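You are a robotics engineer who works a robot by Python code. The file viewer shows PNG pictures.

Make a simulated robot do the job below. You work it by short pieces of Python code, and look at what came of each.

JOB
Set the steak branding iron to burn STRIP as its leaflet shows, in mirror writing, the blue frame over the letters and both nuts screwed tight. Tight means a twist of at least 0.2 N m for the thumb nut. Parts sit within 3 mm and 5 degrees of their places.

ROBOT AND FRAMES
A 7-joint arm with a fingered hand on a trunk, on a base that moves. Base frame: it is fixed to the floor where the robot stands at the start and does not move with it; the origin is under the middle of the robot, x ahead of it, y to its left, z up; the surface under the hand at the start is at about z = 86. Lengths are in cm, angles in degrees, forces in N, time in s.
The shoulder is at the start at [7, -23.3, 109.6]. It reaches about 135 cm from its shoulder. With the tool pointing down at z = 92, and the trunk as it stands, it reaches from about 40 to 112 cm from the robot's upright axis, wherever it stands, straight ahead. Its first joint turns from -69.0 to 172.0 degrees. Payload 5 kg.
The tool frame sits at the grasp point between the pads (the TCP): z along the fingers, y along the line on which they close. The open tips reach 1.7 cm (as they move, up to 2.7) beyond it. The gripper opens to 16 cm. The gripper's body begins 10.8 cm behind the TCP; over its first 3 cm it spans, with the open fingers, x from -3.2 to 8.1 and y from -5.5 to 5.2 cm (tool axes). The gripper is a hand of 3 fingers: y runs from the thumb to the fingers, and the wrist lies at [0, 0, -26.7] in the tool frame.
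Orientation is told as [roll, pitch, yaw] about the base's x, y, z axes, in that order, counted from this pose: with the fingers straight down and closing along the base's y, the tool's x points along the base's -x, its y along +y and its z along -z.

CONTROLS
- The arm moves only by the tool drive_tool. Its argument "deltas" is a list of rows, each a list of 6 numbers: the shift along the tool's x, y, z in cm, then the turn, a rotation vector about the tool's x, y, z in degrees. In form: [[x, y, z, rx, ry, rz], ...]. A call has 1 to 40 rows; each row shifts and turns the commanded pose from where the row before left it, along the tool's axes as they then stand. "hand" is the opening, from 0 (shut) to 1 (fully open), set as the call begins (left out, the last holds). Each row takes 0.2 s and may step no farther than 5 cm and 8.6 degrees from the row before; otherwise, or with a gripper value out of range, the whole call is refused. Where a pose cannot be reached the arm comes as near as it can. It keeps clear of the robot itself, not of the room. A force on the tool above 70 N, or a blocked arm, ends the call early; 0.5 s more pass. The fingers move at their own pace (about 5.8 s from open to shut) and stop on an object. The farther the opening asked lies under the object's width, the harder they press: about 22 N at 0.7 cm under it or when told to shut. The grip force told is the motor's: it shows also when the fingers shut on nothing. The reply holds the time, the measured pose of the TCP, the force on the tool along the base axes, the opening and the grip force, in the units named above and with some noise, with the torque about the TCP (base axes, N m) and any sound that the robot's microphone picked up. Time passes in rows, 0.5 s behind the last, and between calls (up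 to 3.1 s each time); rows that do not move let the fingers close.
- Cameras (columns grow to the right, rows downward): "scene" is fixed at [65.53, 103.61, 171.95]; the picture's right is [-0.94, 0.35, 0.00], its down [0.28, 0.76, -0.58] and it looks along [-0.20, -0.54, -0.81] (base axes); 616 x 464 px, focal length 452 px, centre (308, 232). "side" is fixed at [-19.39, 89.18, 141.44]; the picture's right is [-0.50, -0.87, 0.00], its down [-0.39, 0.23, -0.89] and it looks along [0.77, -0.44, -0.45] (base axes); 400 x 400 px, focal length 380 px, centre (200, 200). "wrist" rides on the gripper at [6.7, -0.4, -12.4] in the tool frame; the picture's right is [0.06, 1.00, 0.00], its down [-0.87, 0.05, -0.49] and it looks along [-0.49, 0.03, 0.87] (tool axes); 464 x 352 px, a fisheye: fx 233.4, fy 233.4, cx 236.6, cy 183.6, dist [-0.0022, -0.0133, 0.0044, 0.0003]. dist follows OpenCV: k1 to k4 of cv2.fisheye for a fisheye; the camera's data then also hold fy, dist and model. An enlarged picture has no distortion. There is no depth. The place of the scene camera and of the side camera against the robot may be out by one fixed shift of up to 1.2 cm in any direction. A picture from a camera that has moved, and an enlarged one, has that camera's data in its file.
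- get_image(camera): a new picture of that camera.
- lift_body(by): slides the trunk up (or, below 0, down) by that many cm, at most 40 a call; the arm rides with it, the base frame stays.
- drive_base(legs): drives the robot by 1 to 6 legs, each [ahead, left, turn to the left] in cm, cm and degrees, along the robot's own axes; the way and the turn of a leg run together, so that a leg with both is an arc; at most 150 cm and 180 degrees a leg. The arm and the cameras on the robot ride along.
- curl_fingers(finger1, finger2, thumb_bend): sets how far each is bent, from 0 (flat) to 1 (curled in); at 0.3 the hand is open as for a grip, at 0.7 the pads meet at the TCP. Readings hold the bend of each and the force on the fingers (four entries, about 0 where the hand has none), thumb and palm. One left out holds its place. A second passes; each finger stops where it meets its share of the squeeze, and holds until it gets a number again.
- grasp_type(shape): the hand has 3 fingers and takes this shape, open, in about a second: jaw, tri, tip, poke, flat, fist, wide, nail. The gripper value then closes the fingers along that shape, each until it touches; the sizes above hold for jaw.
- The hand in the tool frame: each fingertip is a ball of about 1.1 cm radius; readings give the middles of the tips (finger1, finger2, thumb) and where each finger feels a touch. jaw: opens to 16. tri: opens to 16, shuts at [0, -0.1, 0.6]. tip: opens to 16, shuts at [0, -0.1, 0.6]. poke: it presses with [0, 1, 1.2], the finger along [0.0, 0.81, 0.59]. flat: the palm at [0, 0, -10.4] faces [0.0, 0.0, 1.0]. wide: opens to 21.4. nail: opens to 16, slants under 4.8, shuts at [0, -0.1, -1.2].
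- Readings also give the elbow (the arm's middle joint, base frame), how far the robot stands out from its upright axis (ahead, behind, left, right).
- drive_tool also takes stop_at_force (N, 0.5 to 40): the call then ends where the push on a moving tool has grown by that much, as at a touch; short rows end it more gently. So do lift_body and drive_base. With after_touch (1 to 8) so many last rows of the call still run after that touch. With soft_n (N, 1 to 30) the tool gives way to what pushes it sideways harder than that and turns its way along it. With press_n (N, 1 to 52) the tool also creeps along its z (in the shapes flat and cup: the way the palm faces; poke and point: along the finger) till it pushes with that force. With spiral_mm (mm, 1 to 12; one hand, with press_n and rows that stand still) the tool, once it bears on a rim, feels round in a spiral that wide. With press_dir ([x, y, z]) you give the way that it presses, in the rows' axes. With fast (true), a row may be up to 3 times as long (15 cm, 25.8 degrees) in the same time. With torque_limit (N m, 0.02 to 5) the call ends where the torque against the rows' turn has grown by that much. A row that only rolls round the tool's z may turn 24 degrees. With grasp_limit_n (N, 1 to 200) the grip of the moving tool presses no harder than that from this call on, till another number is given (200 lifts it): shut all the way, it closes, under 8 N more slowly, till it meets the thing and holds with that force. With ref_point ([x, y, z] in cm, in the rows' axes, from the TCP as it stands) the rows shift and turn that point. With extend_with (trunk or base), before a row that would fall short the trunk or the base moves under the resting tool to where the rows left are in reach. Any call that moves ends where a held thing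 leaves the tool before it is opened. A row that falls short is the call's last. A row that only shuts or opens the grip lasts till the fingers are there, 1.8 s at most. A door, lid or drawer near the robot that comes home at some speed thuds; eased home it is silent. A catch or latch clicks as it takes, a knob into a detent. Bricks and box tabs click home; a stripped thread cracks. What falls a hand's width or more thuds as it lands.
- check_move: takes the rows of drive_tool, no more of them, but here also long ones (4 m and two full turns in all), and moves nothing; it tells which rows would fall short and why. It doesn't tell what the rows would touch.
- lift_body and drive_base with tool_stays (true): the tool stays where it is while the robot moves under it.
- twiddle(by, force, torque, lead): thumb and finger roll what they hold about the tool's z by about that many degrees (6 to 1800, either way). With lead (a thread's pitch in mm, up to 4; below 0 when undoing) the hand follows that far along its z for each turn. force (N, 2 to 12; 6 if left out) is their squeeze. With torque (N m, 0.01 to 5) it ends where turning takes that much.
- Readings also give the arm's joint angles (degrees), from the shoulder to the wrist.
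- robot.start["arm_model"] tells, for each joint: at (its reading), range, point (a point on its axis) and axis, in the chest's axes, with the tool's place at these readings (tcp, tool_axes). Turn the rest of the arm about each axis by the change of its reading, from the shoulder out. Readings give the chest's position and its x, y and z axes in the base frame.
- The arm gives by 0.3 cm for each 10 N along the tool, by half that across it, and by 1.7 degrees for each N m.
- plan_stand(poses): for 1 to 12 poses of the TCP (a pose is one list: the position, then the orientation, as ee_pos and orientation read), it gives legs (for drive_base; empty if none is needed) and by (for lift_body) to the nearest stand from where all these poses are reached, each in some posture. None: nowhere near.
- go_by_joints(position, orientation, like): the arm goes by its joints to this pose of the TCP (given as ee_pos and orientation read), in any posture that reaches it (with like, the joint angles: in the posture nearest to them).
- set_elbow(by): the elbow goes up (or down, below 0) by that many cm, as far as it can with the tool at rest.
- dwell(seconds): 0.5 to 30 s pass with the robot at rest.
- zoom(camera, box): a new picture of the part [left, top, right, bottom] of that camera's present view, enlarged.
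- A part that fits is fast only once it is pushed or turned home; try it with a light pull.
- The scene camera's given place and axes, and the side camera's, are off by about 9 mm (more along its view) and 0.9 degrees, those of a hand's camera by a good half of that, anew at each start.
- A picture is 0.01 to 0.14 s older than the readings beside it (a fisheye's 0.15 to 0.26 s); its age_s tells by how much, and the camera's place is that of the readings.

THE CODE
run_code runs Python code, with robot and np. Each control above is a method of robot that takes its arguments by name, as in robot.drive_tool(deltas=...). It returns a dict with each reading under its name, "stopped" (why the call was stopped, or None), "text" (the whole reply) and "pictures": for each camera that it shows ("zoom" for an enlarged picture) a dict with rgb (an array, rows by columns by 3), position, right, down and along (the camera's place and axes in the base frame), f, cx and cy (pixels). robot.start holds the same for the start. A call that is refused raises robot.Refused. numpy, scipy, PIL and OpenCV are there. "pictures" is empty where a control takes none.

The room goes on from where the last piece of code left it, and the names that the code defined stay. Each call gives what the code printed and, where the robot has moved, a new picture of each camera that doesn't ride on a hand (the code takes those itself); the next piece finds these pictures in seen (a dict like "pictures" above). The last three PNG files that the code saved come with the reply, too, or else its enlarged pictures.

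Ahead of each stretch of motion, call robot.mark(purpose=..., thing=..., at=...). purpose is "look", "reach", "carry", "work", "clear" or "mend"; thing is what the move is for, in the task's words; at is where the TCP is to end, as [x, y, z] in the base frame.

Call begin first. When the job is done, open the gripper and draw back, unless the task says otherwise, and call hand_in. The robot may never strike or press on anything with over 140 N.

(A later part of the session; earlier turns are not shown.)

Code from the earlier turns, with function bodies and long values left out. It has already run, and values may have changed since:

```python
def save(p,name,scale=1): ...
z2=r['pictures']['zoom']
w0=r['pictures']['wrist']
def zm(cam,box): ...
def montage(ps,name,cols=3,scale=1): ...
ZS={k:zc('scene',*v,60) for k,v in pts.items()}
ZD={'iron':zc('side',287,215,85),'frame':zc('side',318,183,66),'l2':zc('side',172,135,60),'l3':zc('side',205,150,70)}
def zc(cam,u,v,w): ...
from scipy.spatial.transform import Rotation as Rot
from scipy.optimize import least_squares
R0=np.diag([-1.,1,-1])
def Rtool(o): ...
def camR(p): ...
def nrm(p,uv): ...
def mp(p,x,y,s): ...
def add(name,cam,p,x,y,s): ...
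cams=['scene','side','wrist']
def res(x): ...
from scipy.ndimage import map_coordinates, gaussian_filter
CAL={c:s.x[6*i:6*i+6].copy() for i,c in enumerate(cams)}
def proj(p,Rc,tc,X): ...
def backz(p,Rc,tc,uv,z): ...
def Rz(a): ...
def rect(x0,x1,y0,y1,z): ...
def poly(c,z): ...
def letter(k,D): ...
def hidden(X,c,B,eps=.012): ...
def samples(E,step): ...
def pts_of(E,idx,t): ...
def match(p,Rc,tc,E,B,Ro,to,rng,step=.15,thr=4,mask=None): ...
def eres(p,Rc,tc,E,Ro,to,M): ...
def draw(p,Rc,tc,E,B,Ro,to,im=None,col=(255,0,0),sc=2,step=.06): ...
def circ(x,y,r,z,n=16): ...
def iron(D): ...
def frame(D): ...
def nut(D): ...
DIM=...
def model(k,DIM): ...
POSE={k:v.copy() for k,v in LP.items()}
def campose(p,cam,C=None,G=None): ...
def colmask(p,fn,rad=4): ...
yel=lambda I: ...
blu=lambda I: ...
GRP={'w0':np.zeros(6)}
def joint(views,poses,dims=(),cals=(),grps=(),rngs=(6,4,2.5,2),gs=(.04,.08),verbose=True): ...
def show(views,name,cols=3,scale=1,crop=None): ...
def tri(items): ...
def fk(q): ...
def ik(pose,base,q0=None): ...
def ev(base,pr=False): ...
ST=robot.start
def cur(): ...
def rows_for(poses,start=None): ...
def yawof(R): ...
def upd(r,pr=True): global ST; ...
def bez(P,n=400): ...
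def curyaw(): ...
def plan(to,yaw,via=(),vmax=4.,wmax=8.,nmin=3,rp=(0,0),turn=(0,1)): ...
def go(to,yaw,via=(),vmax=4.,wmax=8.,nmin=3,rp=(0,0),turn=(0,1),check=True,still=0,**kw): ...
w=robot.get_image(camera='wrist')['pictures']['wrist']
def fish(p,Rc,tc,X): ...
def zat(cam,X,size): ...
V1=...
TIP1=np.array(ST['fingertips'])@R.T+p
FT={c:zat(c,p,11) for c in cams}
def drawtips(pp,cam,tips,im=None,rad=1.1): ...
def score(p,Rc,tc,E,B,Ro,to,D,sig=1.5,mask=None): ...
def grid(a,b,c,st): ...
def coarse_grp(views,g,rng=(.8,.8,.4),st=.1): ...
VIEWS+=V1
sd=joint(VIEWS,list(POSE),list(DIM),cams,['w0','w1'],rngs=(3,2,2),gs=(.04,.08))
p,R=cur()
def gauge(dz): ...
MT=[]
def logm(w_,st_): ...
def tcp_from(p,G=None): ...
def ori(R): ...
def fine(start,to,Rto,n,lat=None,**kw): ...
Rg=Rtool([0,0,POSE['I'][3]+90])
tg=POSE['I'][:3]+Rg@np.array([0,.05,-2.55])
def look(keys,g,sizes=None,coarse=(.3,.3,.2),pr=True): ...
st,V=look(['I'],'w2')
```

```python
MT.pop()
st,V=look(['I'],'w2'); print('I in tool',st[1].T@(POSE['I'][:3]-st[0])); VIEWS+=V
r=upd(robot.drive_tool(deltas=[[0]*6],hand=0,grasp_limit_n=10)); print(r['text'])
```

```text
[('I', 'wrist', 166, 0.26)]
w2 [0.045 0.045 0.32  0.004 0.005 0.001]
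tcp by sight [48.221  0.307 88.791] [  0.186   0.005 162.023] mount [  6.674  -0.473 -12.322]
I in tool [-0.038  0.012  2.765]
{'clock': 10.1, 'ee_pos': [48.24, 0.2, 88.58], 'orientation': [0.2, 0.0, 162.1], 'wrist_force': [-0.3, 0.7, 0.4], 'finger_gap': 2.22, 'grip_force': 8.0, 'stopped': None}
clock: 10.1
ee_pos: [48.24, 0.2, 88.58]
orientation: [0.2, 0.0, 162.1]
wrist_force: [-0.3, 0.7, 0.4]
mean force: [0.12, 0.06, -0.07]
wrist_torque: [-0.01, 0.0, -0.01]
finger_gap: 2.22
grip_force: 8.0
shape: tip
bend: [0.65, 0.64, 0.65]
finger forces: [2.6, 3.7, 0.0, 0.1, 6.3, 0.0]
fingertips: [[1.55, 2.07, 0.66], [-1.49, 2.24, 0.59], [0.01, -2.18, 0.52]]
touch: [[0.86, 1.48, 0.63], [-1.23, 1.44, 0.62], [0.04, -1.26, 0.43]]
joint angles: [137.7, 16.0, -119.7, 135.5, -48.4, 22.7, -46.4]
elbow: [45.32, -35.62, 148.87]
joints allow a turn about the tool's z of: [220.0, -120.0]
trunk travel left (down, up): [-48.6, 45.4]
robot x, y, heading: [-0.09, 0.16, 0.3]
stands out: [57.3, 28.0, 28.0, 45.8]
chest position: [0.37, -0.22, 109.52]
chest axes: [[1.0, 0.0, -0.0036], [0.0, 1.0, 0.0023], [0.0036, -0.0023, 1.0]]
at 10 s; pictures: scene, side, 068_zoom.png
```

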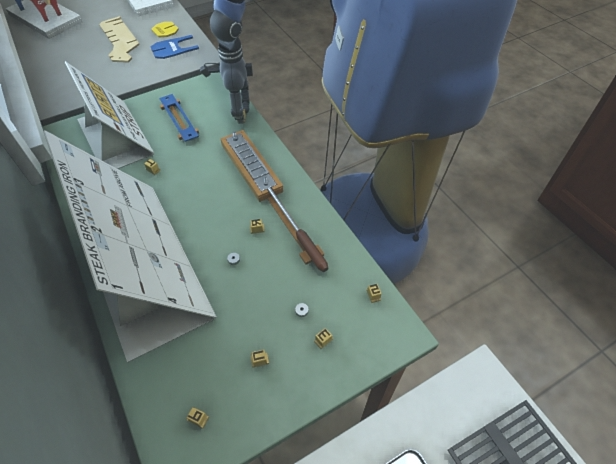

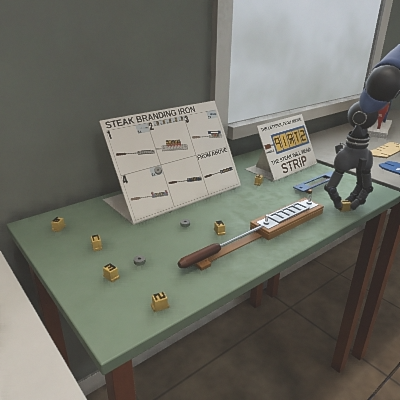

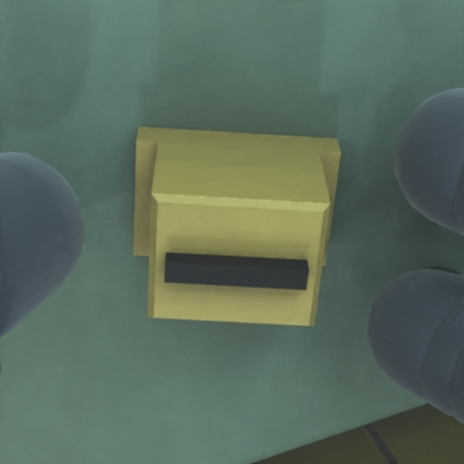

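```python
def fit6(m,views,Ro,to,rngs=(10,6,4,3,2),coarse=None,prior=(1.,10.),fn=None):
    E,B=model(m,DIM); fn=fn or (yel if m in 'STRIP' else blu if m=='frame' else None)
    masks=[colmask(p,fn,3) if fn else None for p,_,_ in views]
    if coarse:
        D=grid(*coarse,.1); S=sum(score(p,Rc,tc,E,B,Ro,to,D,2.5,mk) for (p,Rc,tc),mk in zip(views,masks)); to=to+D[S.argmax()]
    x=np.zeros(6); c=np.array([0,0,1.5*(m in 'STRIP')]); c0=to+Ro@c
    def ps_(x): R=Rot.from_rotvec(np.radians(x[3:])).as_matrix()@Ro; return R,c0+x[:3]-R@c
    for rng in rngs:
        Ms=[match(p,Rc,tc,E,B,*ps_(x),rng,step=.08 if m!='frame' else .15,thr=2.,mask=mk) for (p,Rc,tc),mk in zip(views,masks)]
        f=lambda x:np.concatenate([eres(p,Rc,tc,E,*ps_(x),M) for (p,Rc,tc),M in zip(views,Ms)]+[x[:3]/prior[0],x[3:]/prior[1]])
        s=least_squares(f,x,loss='cauchy',f_scale=rng*.4); x=s.x
    print('  fit',m,[(len(M['idx']),round(float(np.median(abs(eres(p,Rc,tc,E,*ps_(x),M)))),2)) for (p,Rc,tc),M in zip(views,Ms) if len(M['idx'])])
    return ps_(x)
def eul(R): return Rot.from_matrix(R).as_euler('xyz',degrees=True)
VIEWS=VIEWS[:-1]; MT.pop()
st,V=look(['iron'],'w3')
pw=zat('wrist',POSE['I'][:3]+[0,0,1.4],7); psd=zat('side',POSE['I'][:3]+[0,0,1.4],8)
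vw=(pw,*campose(pw,'wrist',G=GRP['w3'])); vs=(psd,*campose(psd,'side'))
for vv in([vw],[vw,vs]):
    Ro,to=fit6('I',vv,Rz(POSE['I'][3]),POSE['I'][:3],coarse=(.3,.3,.1)); print(to,eul(Ro),'in tool',st[1].T@(to-st[0]))
montage([draw(*v,*model('I',DIM),Ro,to) for v in(vw,vs)],'a.png',2,.8); show(V,'b.png',1,.8); V3=V
```

```text
[('iron', 'wrist', 400, 0.29)]
w3 [-0.021  0.059  0.205  0.025  0.004  0.01 ]
tcp by sight [48.176  0.334 88.685] [  0.159   0.006 162.039] mount [  6.674  -0.473 -12.322]
  fit I [(251, 0.24)]
[48.165  0.221 86.107] [-0.001 -1.12  71.586] in tool [0.024 0.104 2.579]
  fit I [(251, 0.3), (211, 0.47)]
[48.136  0.222 86.054] [-0.041 -1.103 71.813] in tool [-0.004  0.111  2.631]
at 10 s; pictures: a.png, b.png
```

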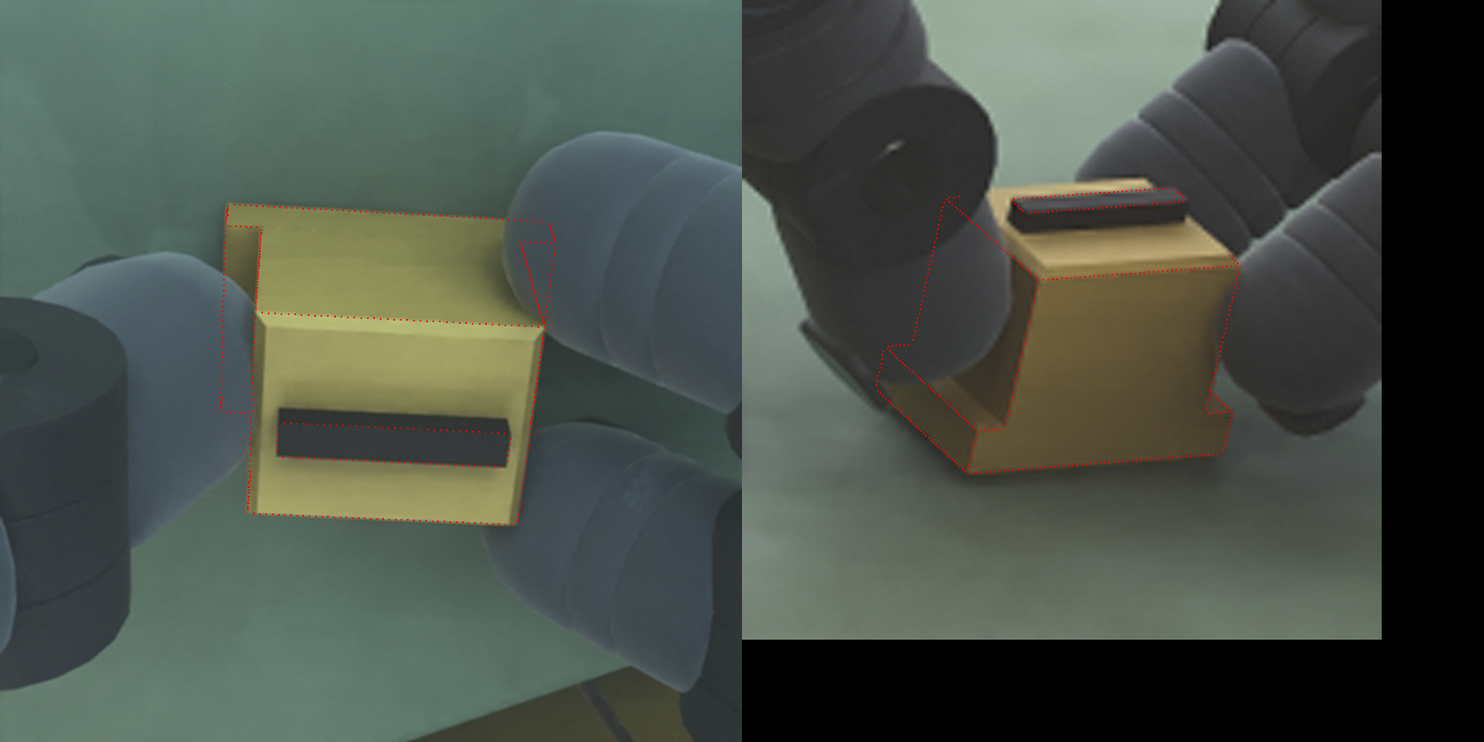

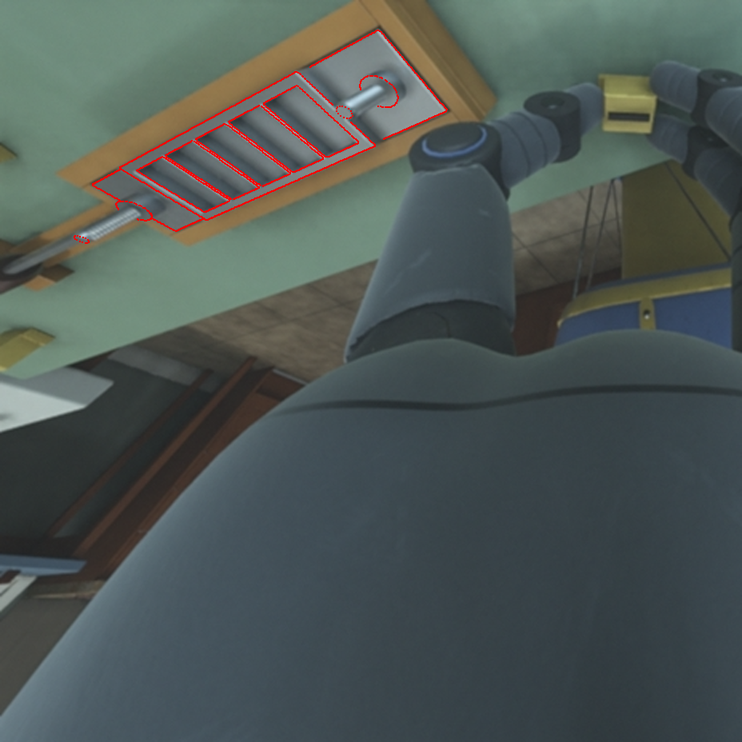

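```python
SLOT=dict(P=2,I=1,R=0,T=-1,S=-2)
def iw(x,y,z): return POSE['iron'][:3]+Rz(POSE['iron'][3])@np.array([x,y,z],float)
def slot(k,z=0,dx=0,dy=0): return iw(dx,SLOT[k]*DIM['iron']['pitch']+dy,z)
HELD=(st[1].T@Ro,st[1].T@(to-st[0]))
def tcp_for(Ro,to): Rt=Ro@HELD[0].T; return to-Rt@HELD[1],Rt
tp,Rt=tcp_for(Rz(POSE['iron'][3]),slot('I',.7)); o=ori(Rt); print(tp,o)
robot.mark(purpose='carry',thing='letter I',at=(tp-[0,0,1.28]).tolist())
p=cur()[0]
r=go(tp,o[2],via=[p+[0,0,7],p+[0,0,10],tp+[0,0,6],tp+[0,0,4]],rp=o[:2],vmax=2.5,wmax=7,turn=(.12,.9),still=2)
print(r['fingertips'],r['touch'],r['finger forces'],r.get('mean force'))
def measure(k,g,fixed=('side','scene'),size=17,name='a.png'):
    global HELD,st,Ro,to,VM
    w_=robot.get_image(camera='wrist')['pictures']['wrist']; logm(w_,ST); GRP[g]=np.zeros(6)
    pi=zat('wrist',iw(0,-2,0),size)
    VM=V=[('iron','iron','wrist',pi,g)]
    coarse_grp(V,g,(.3,.3,.3)); joint(V,[],[],[],[g],rngs=(4,3,2,1.5),gs=(.15,.08))
    st=tcp_from(w_,GRP[g]); Ro,to=st[1]@HELD[0],st[0]+st[1]@HELD[1]
    pw=zat('wrist',to+[0,0,1.2],8); vs=[(pw,*campose(pw,'wrist',G=GRP[g]))]
    Ro,to=fit6(k,vs,Ro,to,coarse=(.2,.2,.2)); Ri=Rz(POSE['iron'][3])
    print('wrist only: off',Ri.T@(to-slot(k)),eul(Ri.T@Ro))
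    for c in fixed: pp=zat(c,to+[0,0,1],9); vs.append((pp,*campose(pp,c)))
    if fixed: Ro,to=fit6(k,vs,Ro,to,rngs=(3,2,2)); print('all: off',Ri.T@(to-slot(k)),eul(Ri.T@Ro))
    HELD=(st[1].T@Ro,st[1].T@(to-st[0])); print('tcp',st[0],ori(st[1]),'held',HELD[1])
    ims=[]
    for v in vs+[(pi,*campose(pi,'wrist',G=GRP[g]))]:
        im=draw(*v,*model(k,DIM),Ro,to); ims.append(draw(*v,*model('iron',DIM),Ri,POSE['iron'][:3],im,(0,0,255),step=.12)[:,-1080:][:,:928])
    montage(ims,name,2,.8)
measure('I','w4')
```

```text
[50.784 22.542 92.62 ] [ 1.261 -0.039 99.448]
{'clock': 13.9, 'ee_pos': [50.89, 22.63, 92.63], 'orientation': [1.0, -0.4, 99.2], 'wrist_force': [-0.7, -1.0, -1.7], 'finger_gap': 2.1, 'grip_force': 9.8, 'stopped': None}
[[1.55, 2.07, 0.66], [-1.49, 2.24, 0.59], [0.01, -2.18, 0.52]] [[0.89, 1.51, 0.53], [-1.23, 1.41, 0.59], [0.06, -1.12, 0.54]] [3.3, 5.1, 0.0, 0.0, 7.9, 0.0] [0.08, -0.13, -1.54]
[('iron', 'wrist', 350, 0.3)]
w4 [-0.028 -0.08   0.131 -0.006  0.003 -0.041]
  fit I [(237, 0.23)]
wrist only: off [0.042 0.139 0.865] [-0.595 -0.184 -1.489]
  fit I [(236, 0.24), (168, 0.52), (178, 0.24)]
all: off [0.041 0.142 0.857] [-0.632 -0.195 -1.498]
tcp [50.815 22.669 92.755] [ 1.036 -0.422 99.201] held [-0.008  0.132  2.609]
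at 14 s; pictures: scene, side, a.png
```

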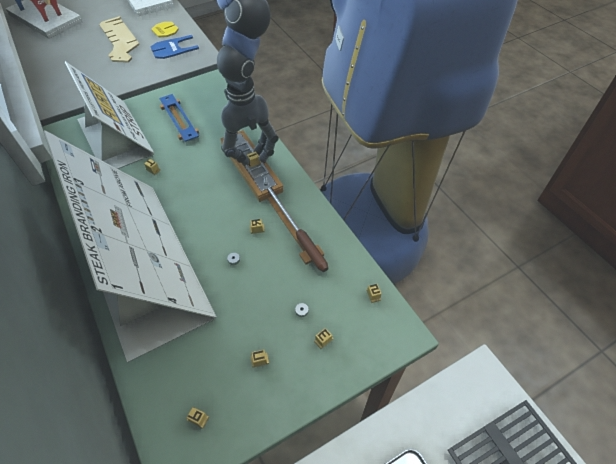

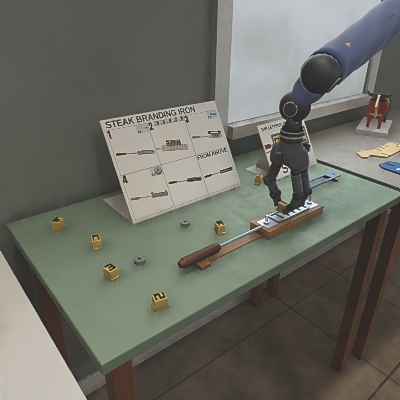

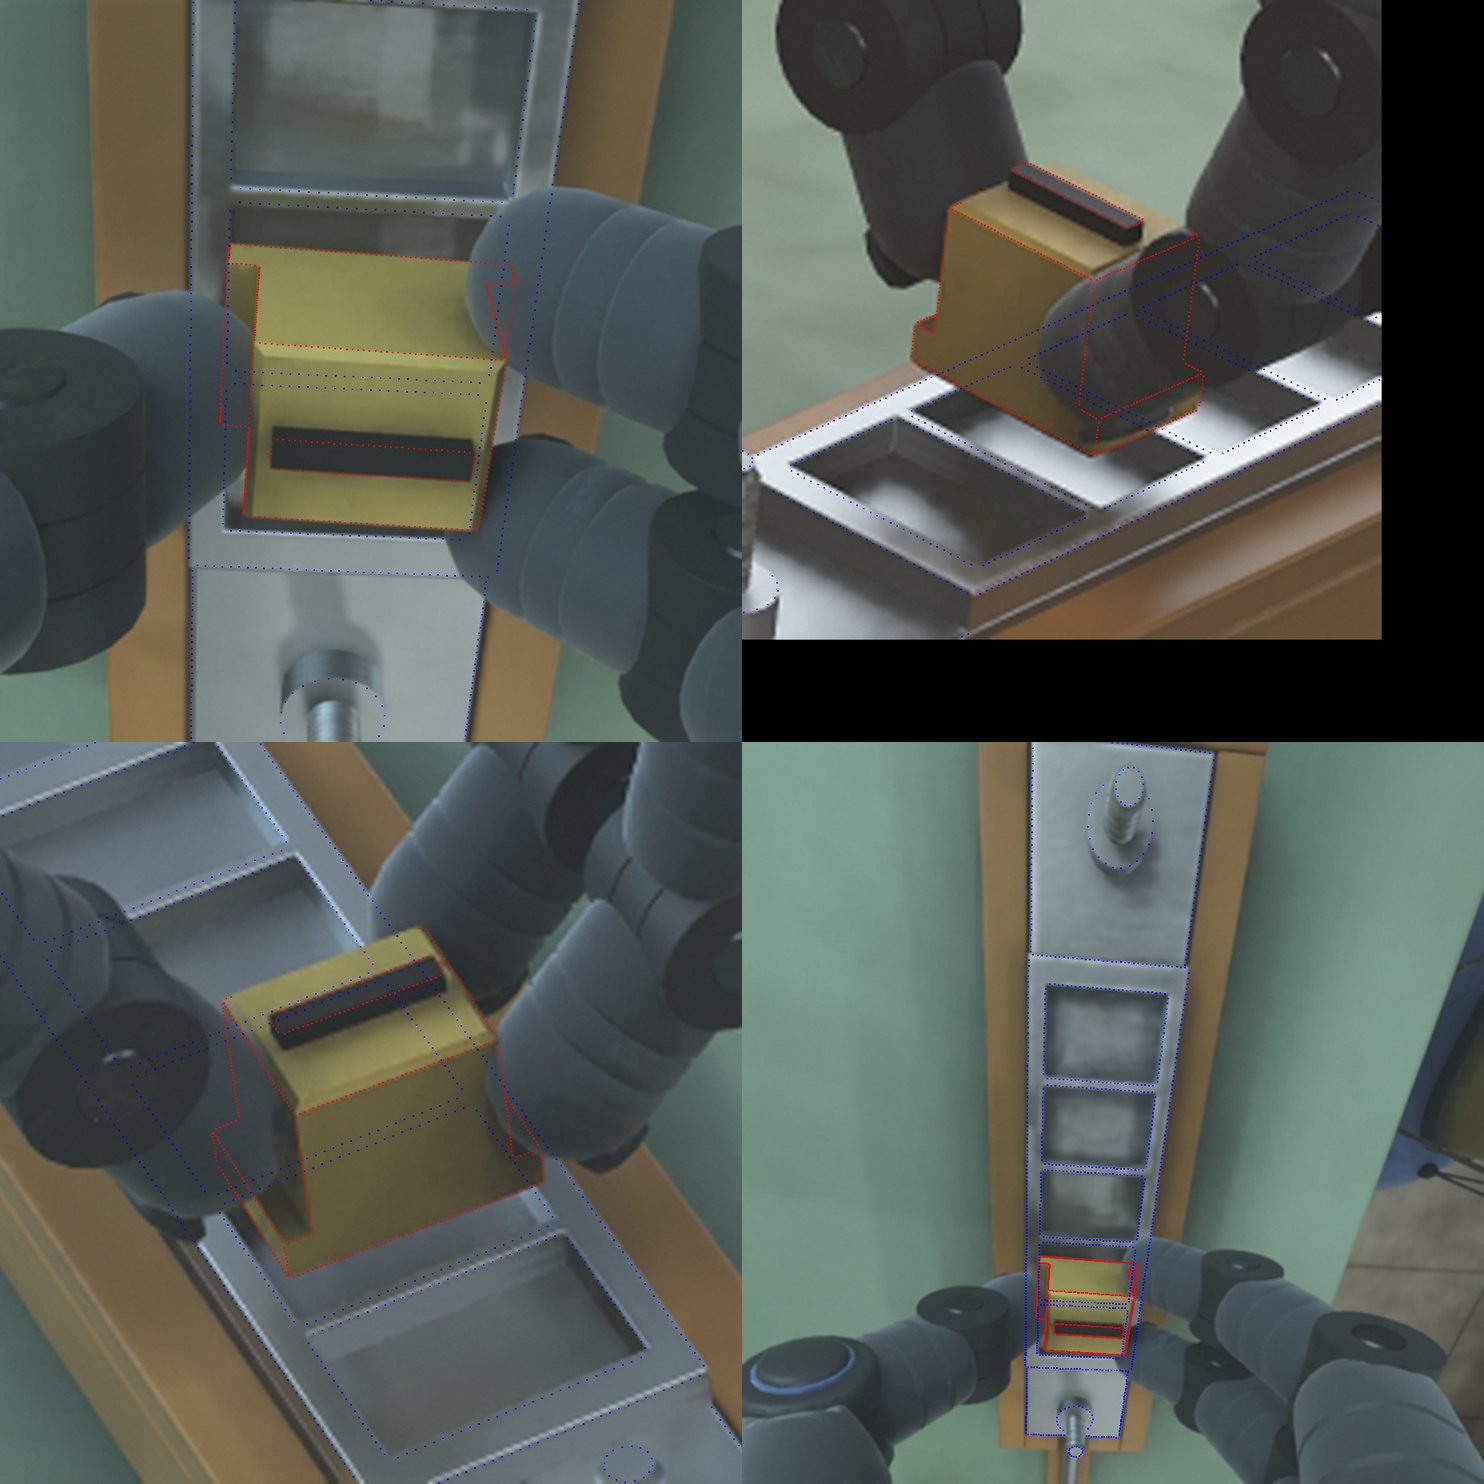

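```python
Ri=Rz(POSE['iron'][3])
r=fine(st,*tcp_for(Ri,slot('I',.15)),3,lat=.7)
upd(robot.drive_tool(deltas=[[0]*6]))
measure('I','w5')
```

```text
{'clock': 15.0, 'ee_pos': [50.97, 22.36, 91.99], 'orientation': [1.4, -0.8, 100.6], 'wrist_force': [0.0, 0.3, -1.1], 'finger_gap': 2.22, 'grip_force': 9.9, 'stopped': None}
{'clock': 15.2, 'ee_pos': [50.98, 22.35, 91.98], 'orientation': [1.4, -0.8, 100.6], 'wrist_force': [-0.3, 0.9, -1.6], 'finger_gap': 2.22, 'grip_force': 9.9, 'stopped': None}
[('iron', 'wrist', 356, 0.26)]
w5 [-0.062  0.065  0.148  0.006  0.006 -0.019]
  fit I [(245, 0.23)]
wrist only: off [ 0.025 -0.001  0.257] [ 1.371  1.394 -0.302]
  fit I [(245, 0.24), (167, 0.49), (157, 0.26)]
all: off [ 0.017 -0.001  0.243] [ 1.246  1.515 -0.163]
tcp [50.881 22.461 92.114] [  1.512  -0.856 100.635] held [-0.066  0.164  2.586]
at 15 s; pictures: scene, side, a.png
```

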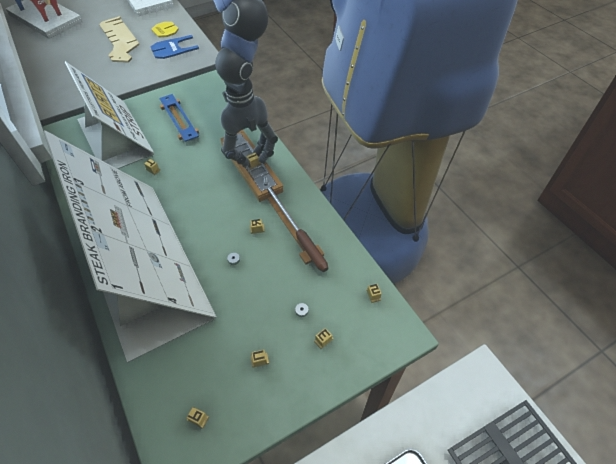

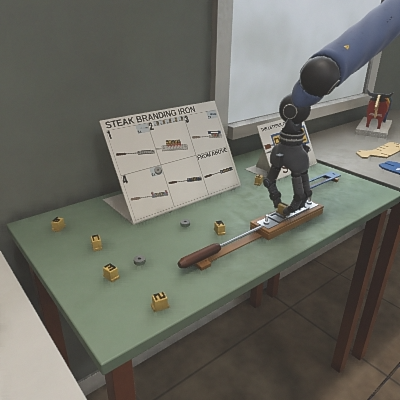

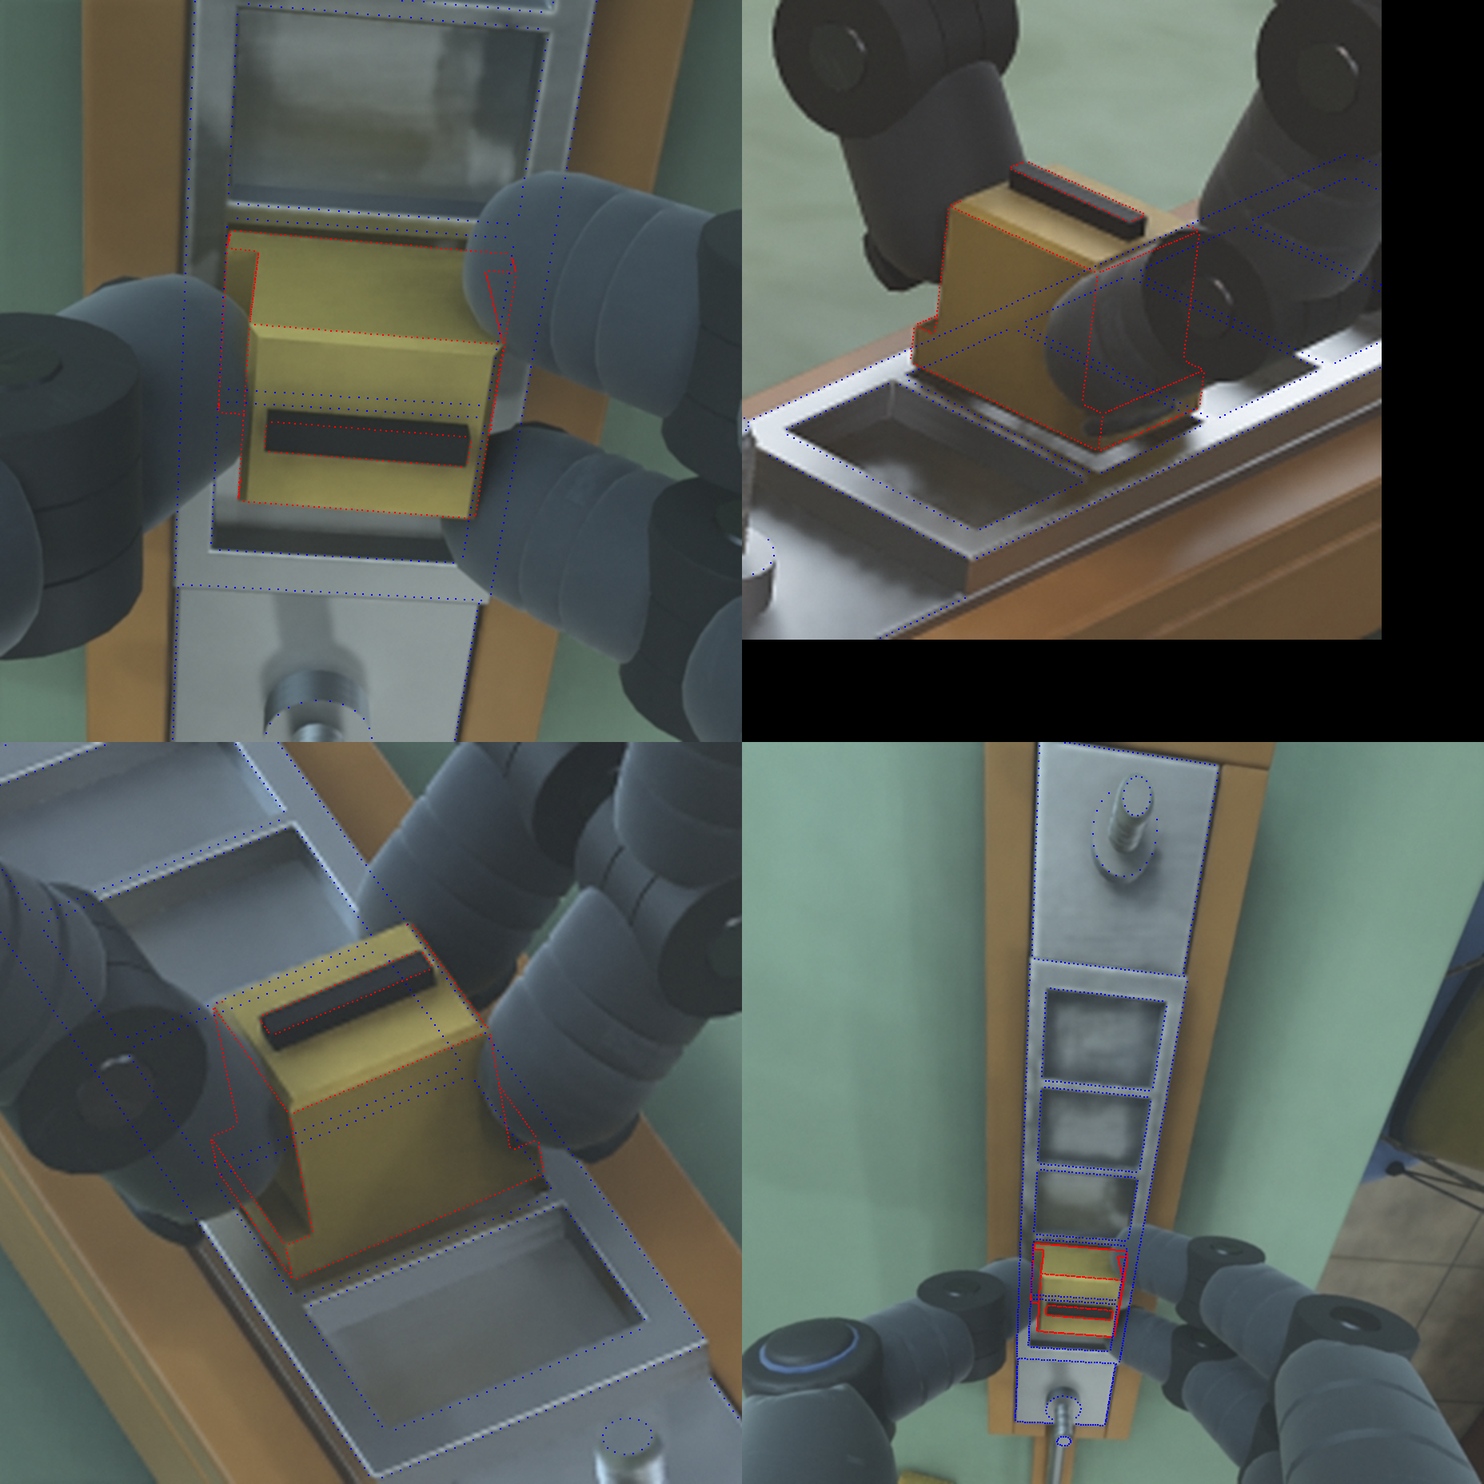

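```python
def down(d,n,lat=(0,0),R=None,**kw):
    R=cur()[1] if R is None else R; v=R.T@np.array([lat[0],lat[1],-d])/n
    return upd(robot.drive_tool(deltas=[[*v,0,0,0]]*n,**kw))
r=down(.9,4,stop_at_force=4); print(r['text'])
measure('I','w6')
```

```text
{'clock': 16.3, 'ee_pos': [50.97, 22.39, 91.26], 'orientation': [1.4, -0.8, 100.6], 'wrist_force': [0.3, -0.7, 2.5], 'finger_gap': 2.25, 'grip_force': 10.3, 'stopped': None}
clock: 16.3
ee_pos: [50.97, 22.39, 91.26]
orientation: [1.4, -0.8, 100.6]
wrist_force: [0.3, -0.7, 2.5]
wrist_torque: [-0.06, -0.05, 0.02]
finger_gap: 2.25
grip_force: 10.3
shape: tip
bend: [0.65, 0.65, 0.65]
finger forces: [4.0, 6.1, 0.0, 0.1, 9.3, 0.0]
fingertips: [[1.55, 2.07, 0.66], [-1.5, 2.2, 0.5], [-0.04, -2.02, 0.35]]
touch: [[0.97, 1.44, 0.63], [-1.24, 1.38, 0.52], [-0.01, -1.1, 0.46]]
joint angles: [131.8, -2.0, -109.0, 113.7, -52.6, 31.2, 18.5]
elbow: [49.2, -17.66, 145.96]
joints allow a turn about the tool's z of: [160.0, -200.0]
trunk travel left (down, up): [-48.6, 45.4]
robot x, y, heading: [-0.09, 0.16, 0.3]
stands out: [59.1, 28.0, 28.0, 30.7]
chest position: [0.35, -0.03, 109.6]
chest axes: [[1.0, 0.0, -0.0038], [0.0, 1.0, 0.001], [0.0038, -0.001, 1.0]]
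[('iron', 'wrist', 352, 0.28)]
w6 [-0.051  0.045  0.198  0.005  0.006 -0.021]
  fit I [(253, 0.44)]
wrist only: off [ 0.062  0.29  -0.686] [ 3.222  0.461 -0.123]
  fit I [(253, 0.49), (56, 0.31), (33, 1.23)]
all: off [ 0.066  0.284 -0.675] [ 3.229  0.417 -0.302]
tcp [50.898 22.467 91.483] [  1.436  -0.809 100.665] held [-0.345  0.122  2.876]
at 16 s; pictures: scene, side, a.png
```

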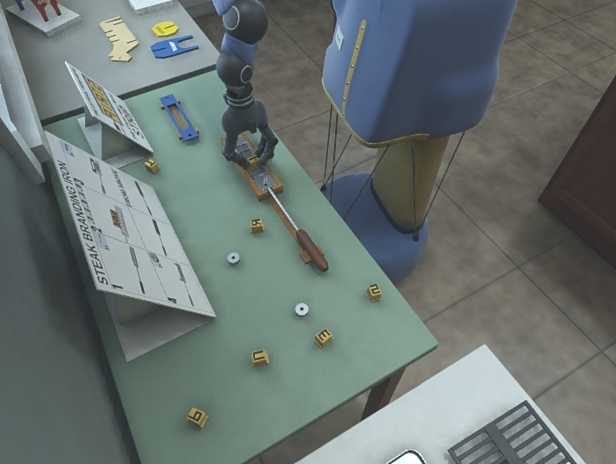

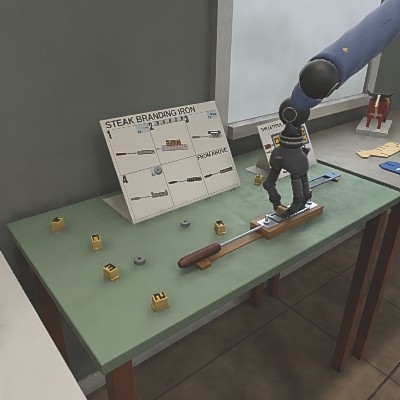

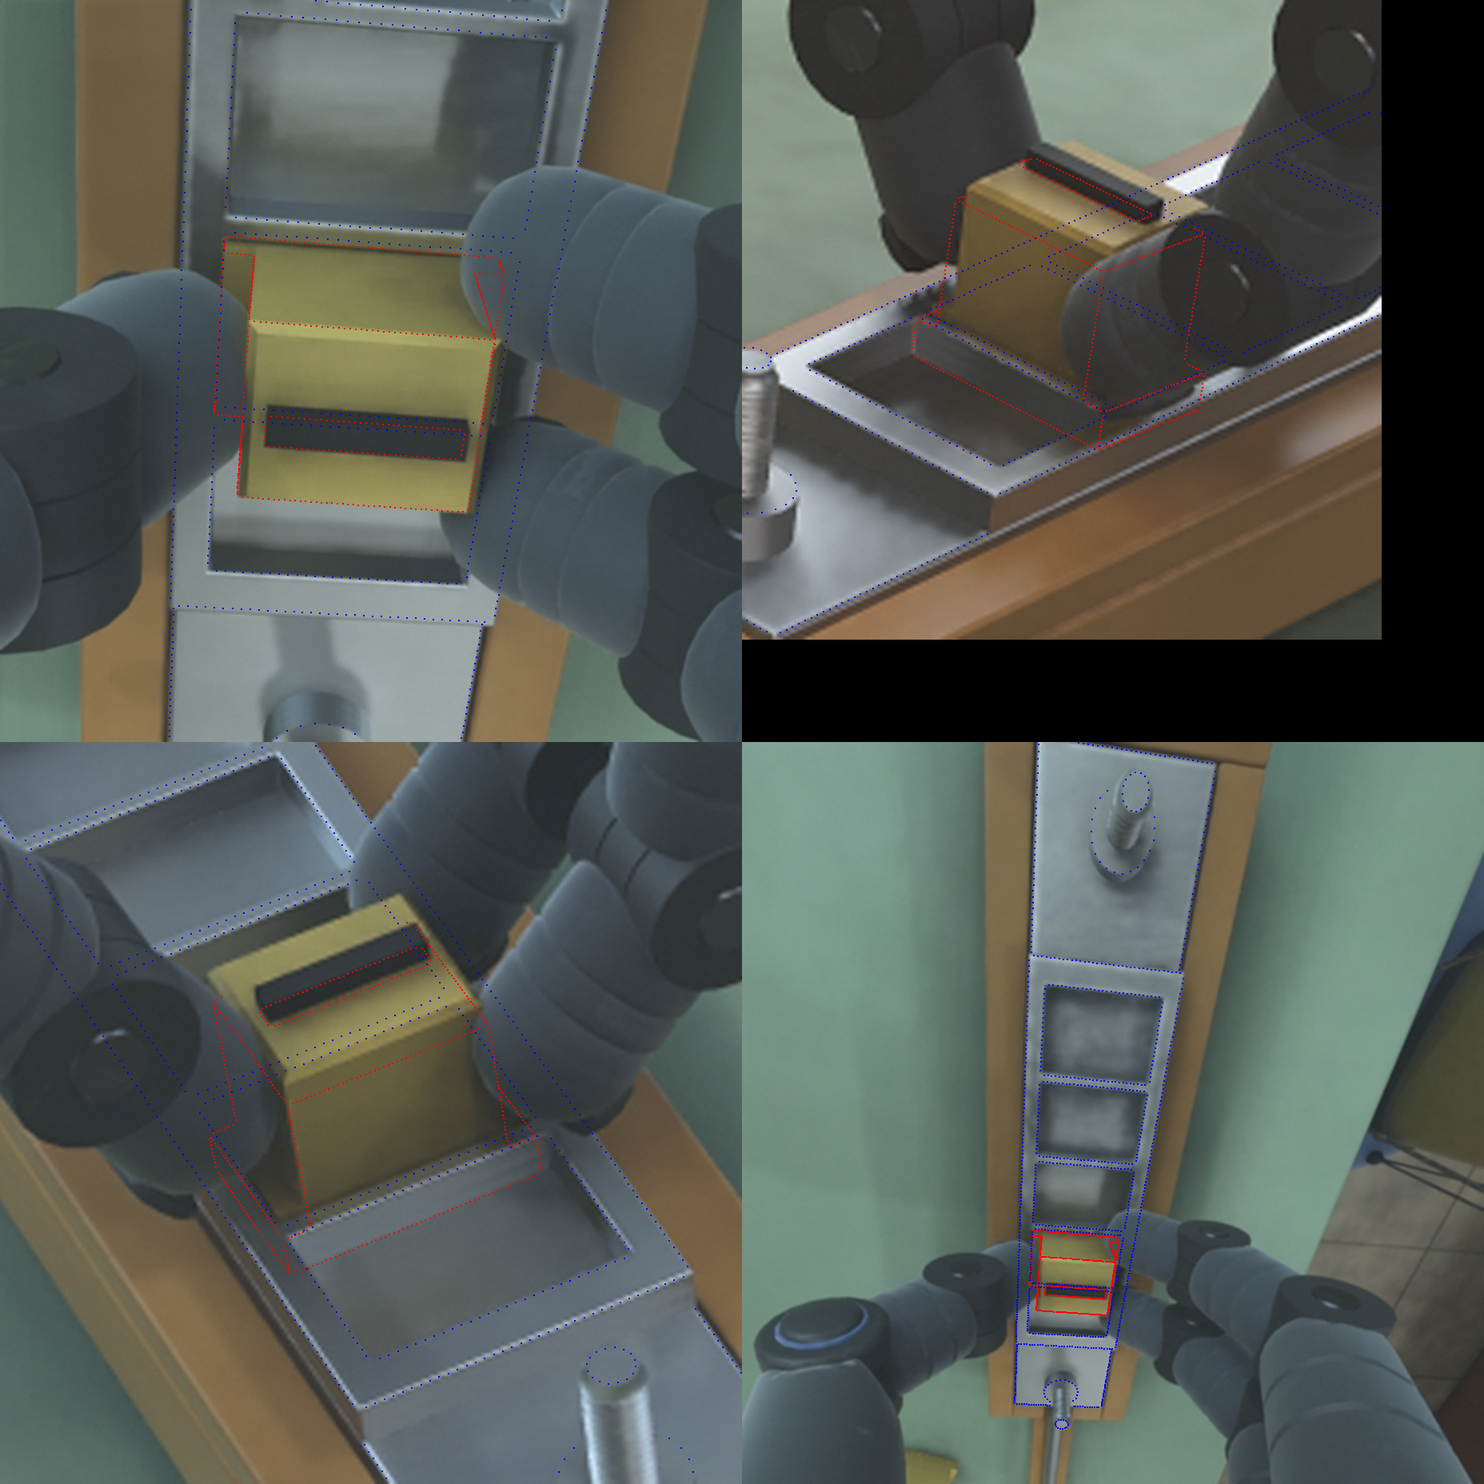

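```python
print('small BL',tri([(ZS['T'],'scene',mp(ZS['T'],757,88,.8)),(ZD['T'],'side',mp(ZD['T'],900,257,1.2))]), 'small back L',backz(ZD['T'],*campose(ZD['T'],'side'),mp(ZD['T'],551,113,1.2),86.03))
Rc,tc=campose(z2,'side'); d=Rc@np.r_[nrm(z2,(72/2,171/2)),1]
BL=tri([(ZS['T'],'scene',mp(ZS['T'],757,88,.8)),(ZD['T'],'side',mp(ZD['T'],900,257,1.2))]); ny=Ri[:,1]; TL=tc+d*((BL-tc)@ny)/(d@ny); print('small TL',TL)
p,R=st; pp=zat('side',p+[0,0,5],26); pq=zat('scene',p+[0,0,5],26); ims=[]
for q,c in((pp,'side'),(pq,'scene')):
    E=[((-2.6,y,2),(-2.6,y,-12)) for y in(0,5,6,7,8)]+[((-2.6,0,z),(-2.6,8,z)) for z in(0,-2,-4,-6,-8)]
    ims.append(draw(q,*campose(q,c),np.array(E,float),[],R,p,step=.15))
montage(ims,'a.png',2,.9)
Rt=Rtool([0,0,POSE['T'][3]+90]); pt=POSE['T'][:3]+[0,0,2.65]
for u in np.linspace(0,1,9): print(Rt.T@(BL+(TL-BL)*u-pt))
```

```text
small BL [74.632  5.597 86.044] small back L [88.428  8.325 86.03 ]
small TL [ 84.784   7.245 103.596]
[-4.394  4.246  2.634]
[-3.233  4.798  0.44 ]
[-2.072  5.351 -1.754]
[-0.911  5.904 -3.948]
[ 0.25   6.456 -6.142]
[ 1.41   7.009 -8.336]
[  2.571   7.561 -10.53 ]
[  3.732   8.114 -12.724]
[  4.893   8.666 -14.918]
at 16 s; pictures: none, as the robot has not moved
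```

View /workdir/runs/start0/a.png

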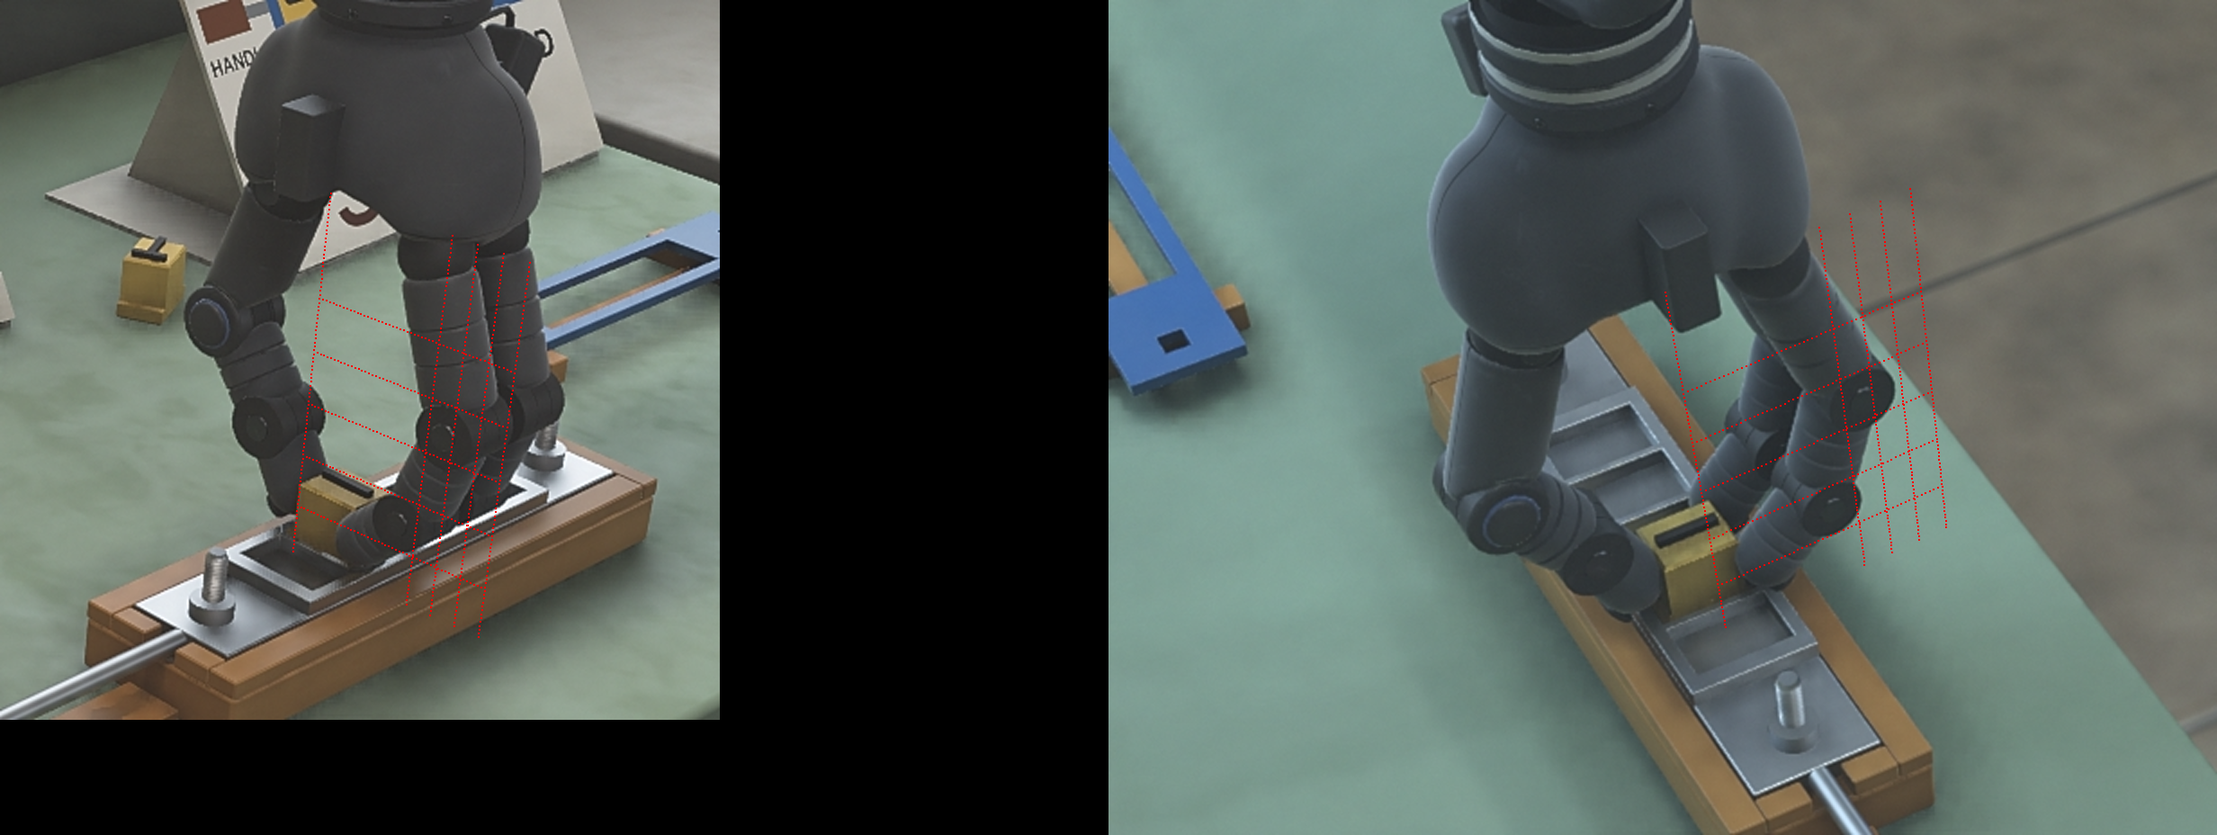

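```python
p=cur()[0]
robot.mark(purpose='clear',thing='letter I',at=(p+[0,0,4]).tolist())
upd(robot.drive_tool(deltas=[[0]*6],hand=.25))
RT=Rtool([0,0,POSE['T'][3]+90]); gT=POSE['T'][:3]+RT@np.array([0.05,-2.5,-2.65]); hT=gT+[0,0,4.5]; print(gT)
robot.mark(purpose='reach',thing='letter T',at=gT.tolist())
p=cur()[0]
r=go(hT,POSE['T'][3]+90,via=[p+[0,0,6],p+[0,0,9],hT+[-9,3,5],hT+[-3,1,3]],vmax=2.5,wmax=8,turn=(.12,.85),still=1,hand=.5)
print(r['fingertips'],r['joint angles'])
POSE['Is']=np.r_[slot('I',-.58),POSE['iron'][3]]
st,V=look(['T'],'w7'); print('T in tool',st[1].T@(POSE['T'][:3]-st[0]))
w=robot.get_image(camera='wrist')['pictures']['wrist']; save(w,'a.png',2)
ims=[]
for c in('side','scene'):
    q=zat(c,st[0]+[0,0,2],26); E=[((-2.5,y,2),(-2.5,y,-12)) for y in(0,5,6,7,8)]+[((-2.5,0,z),(-2.5,8,z)) for z in(0,-2,-4,-6,-8)]
    im=draw(q,*campose(q,c),np.array(E,float),[],st[1],st[0],step=.15); ims.append(draw(q,*campose(q,c),np.array([(BL,TL)]),[],np.eye(3),np.zeros(3),im,(0,0,255),step=.3))
montage(ims,'b.png',2,.9)
montage([zat(c,slot('I',.5),10) for c in('side','scene')],'c.png',2,1.3)
```

```text
{'clock': 17.5, 'ee_pos': [51.05, 22.41, 91.17], 'orientation': [1.4, -0.8, 100.6], 'wrist_force': [-0.5, 0.8, -0.2], 'finger_gap': 4.15, 'grip_force': 0.1, 'stopped': None}
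[74.448 13.673 88.679]
{'clock': 22.1, 'ee_pos': [74.37, 13.66, 93.17], 'orientation': [-0.3, -0.1, -145.2], 'wrist_force': [-0.4, -0.7, -0.5], 'finger_gap': 7.95, 'grip_force': 0.1, 'stopped': None}
[[1.55, 4.95, 0.58], [-1.47, 5.11, 0.57], [0.02, -5.19, 0.49]] [134.8, -1.2, -130.7, 94.9, -44.7, 41.3, -118.2]
[('T', 'wrist', 37, 0.46)]
w7 [-0.301  0.154 -0.016  0.014  0.027 -0.012]
tcp by sight [74.12  13.75  92.985] [  -0.206   -0.013 -145.234] mount [  6.667  -0.348 -12.23 ]
T in tool [0.174 2.776 6.947]
at 22 s; pictures: scene, side, a.png, c.png
```

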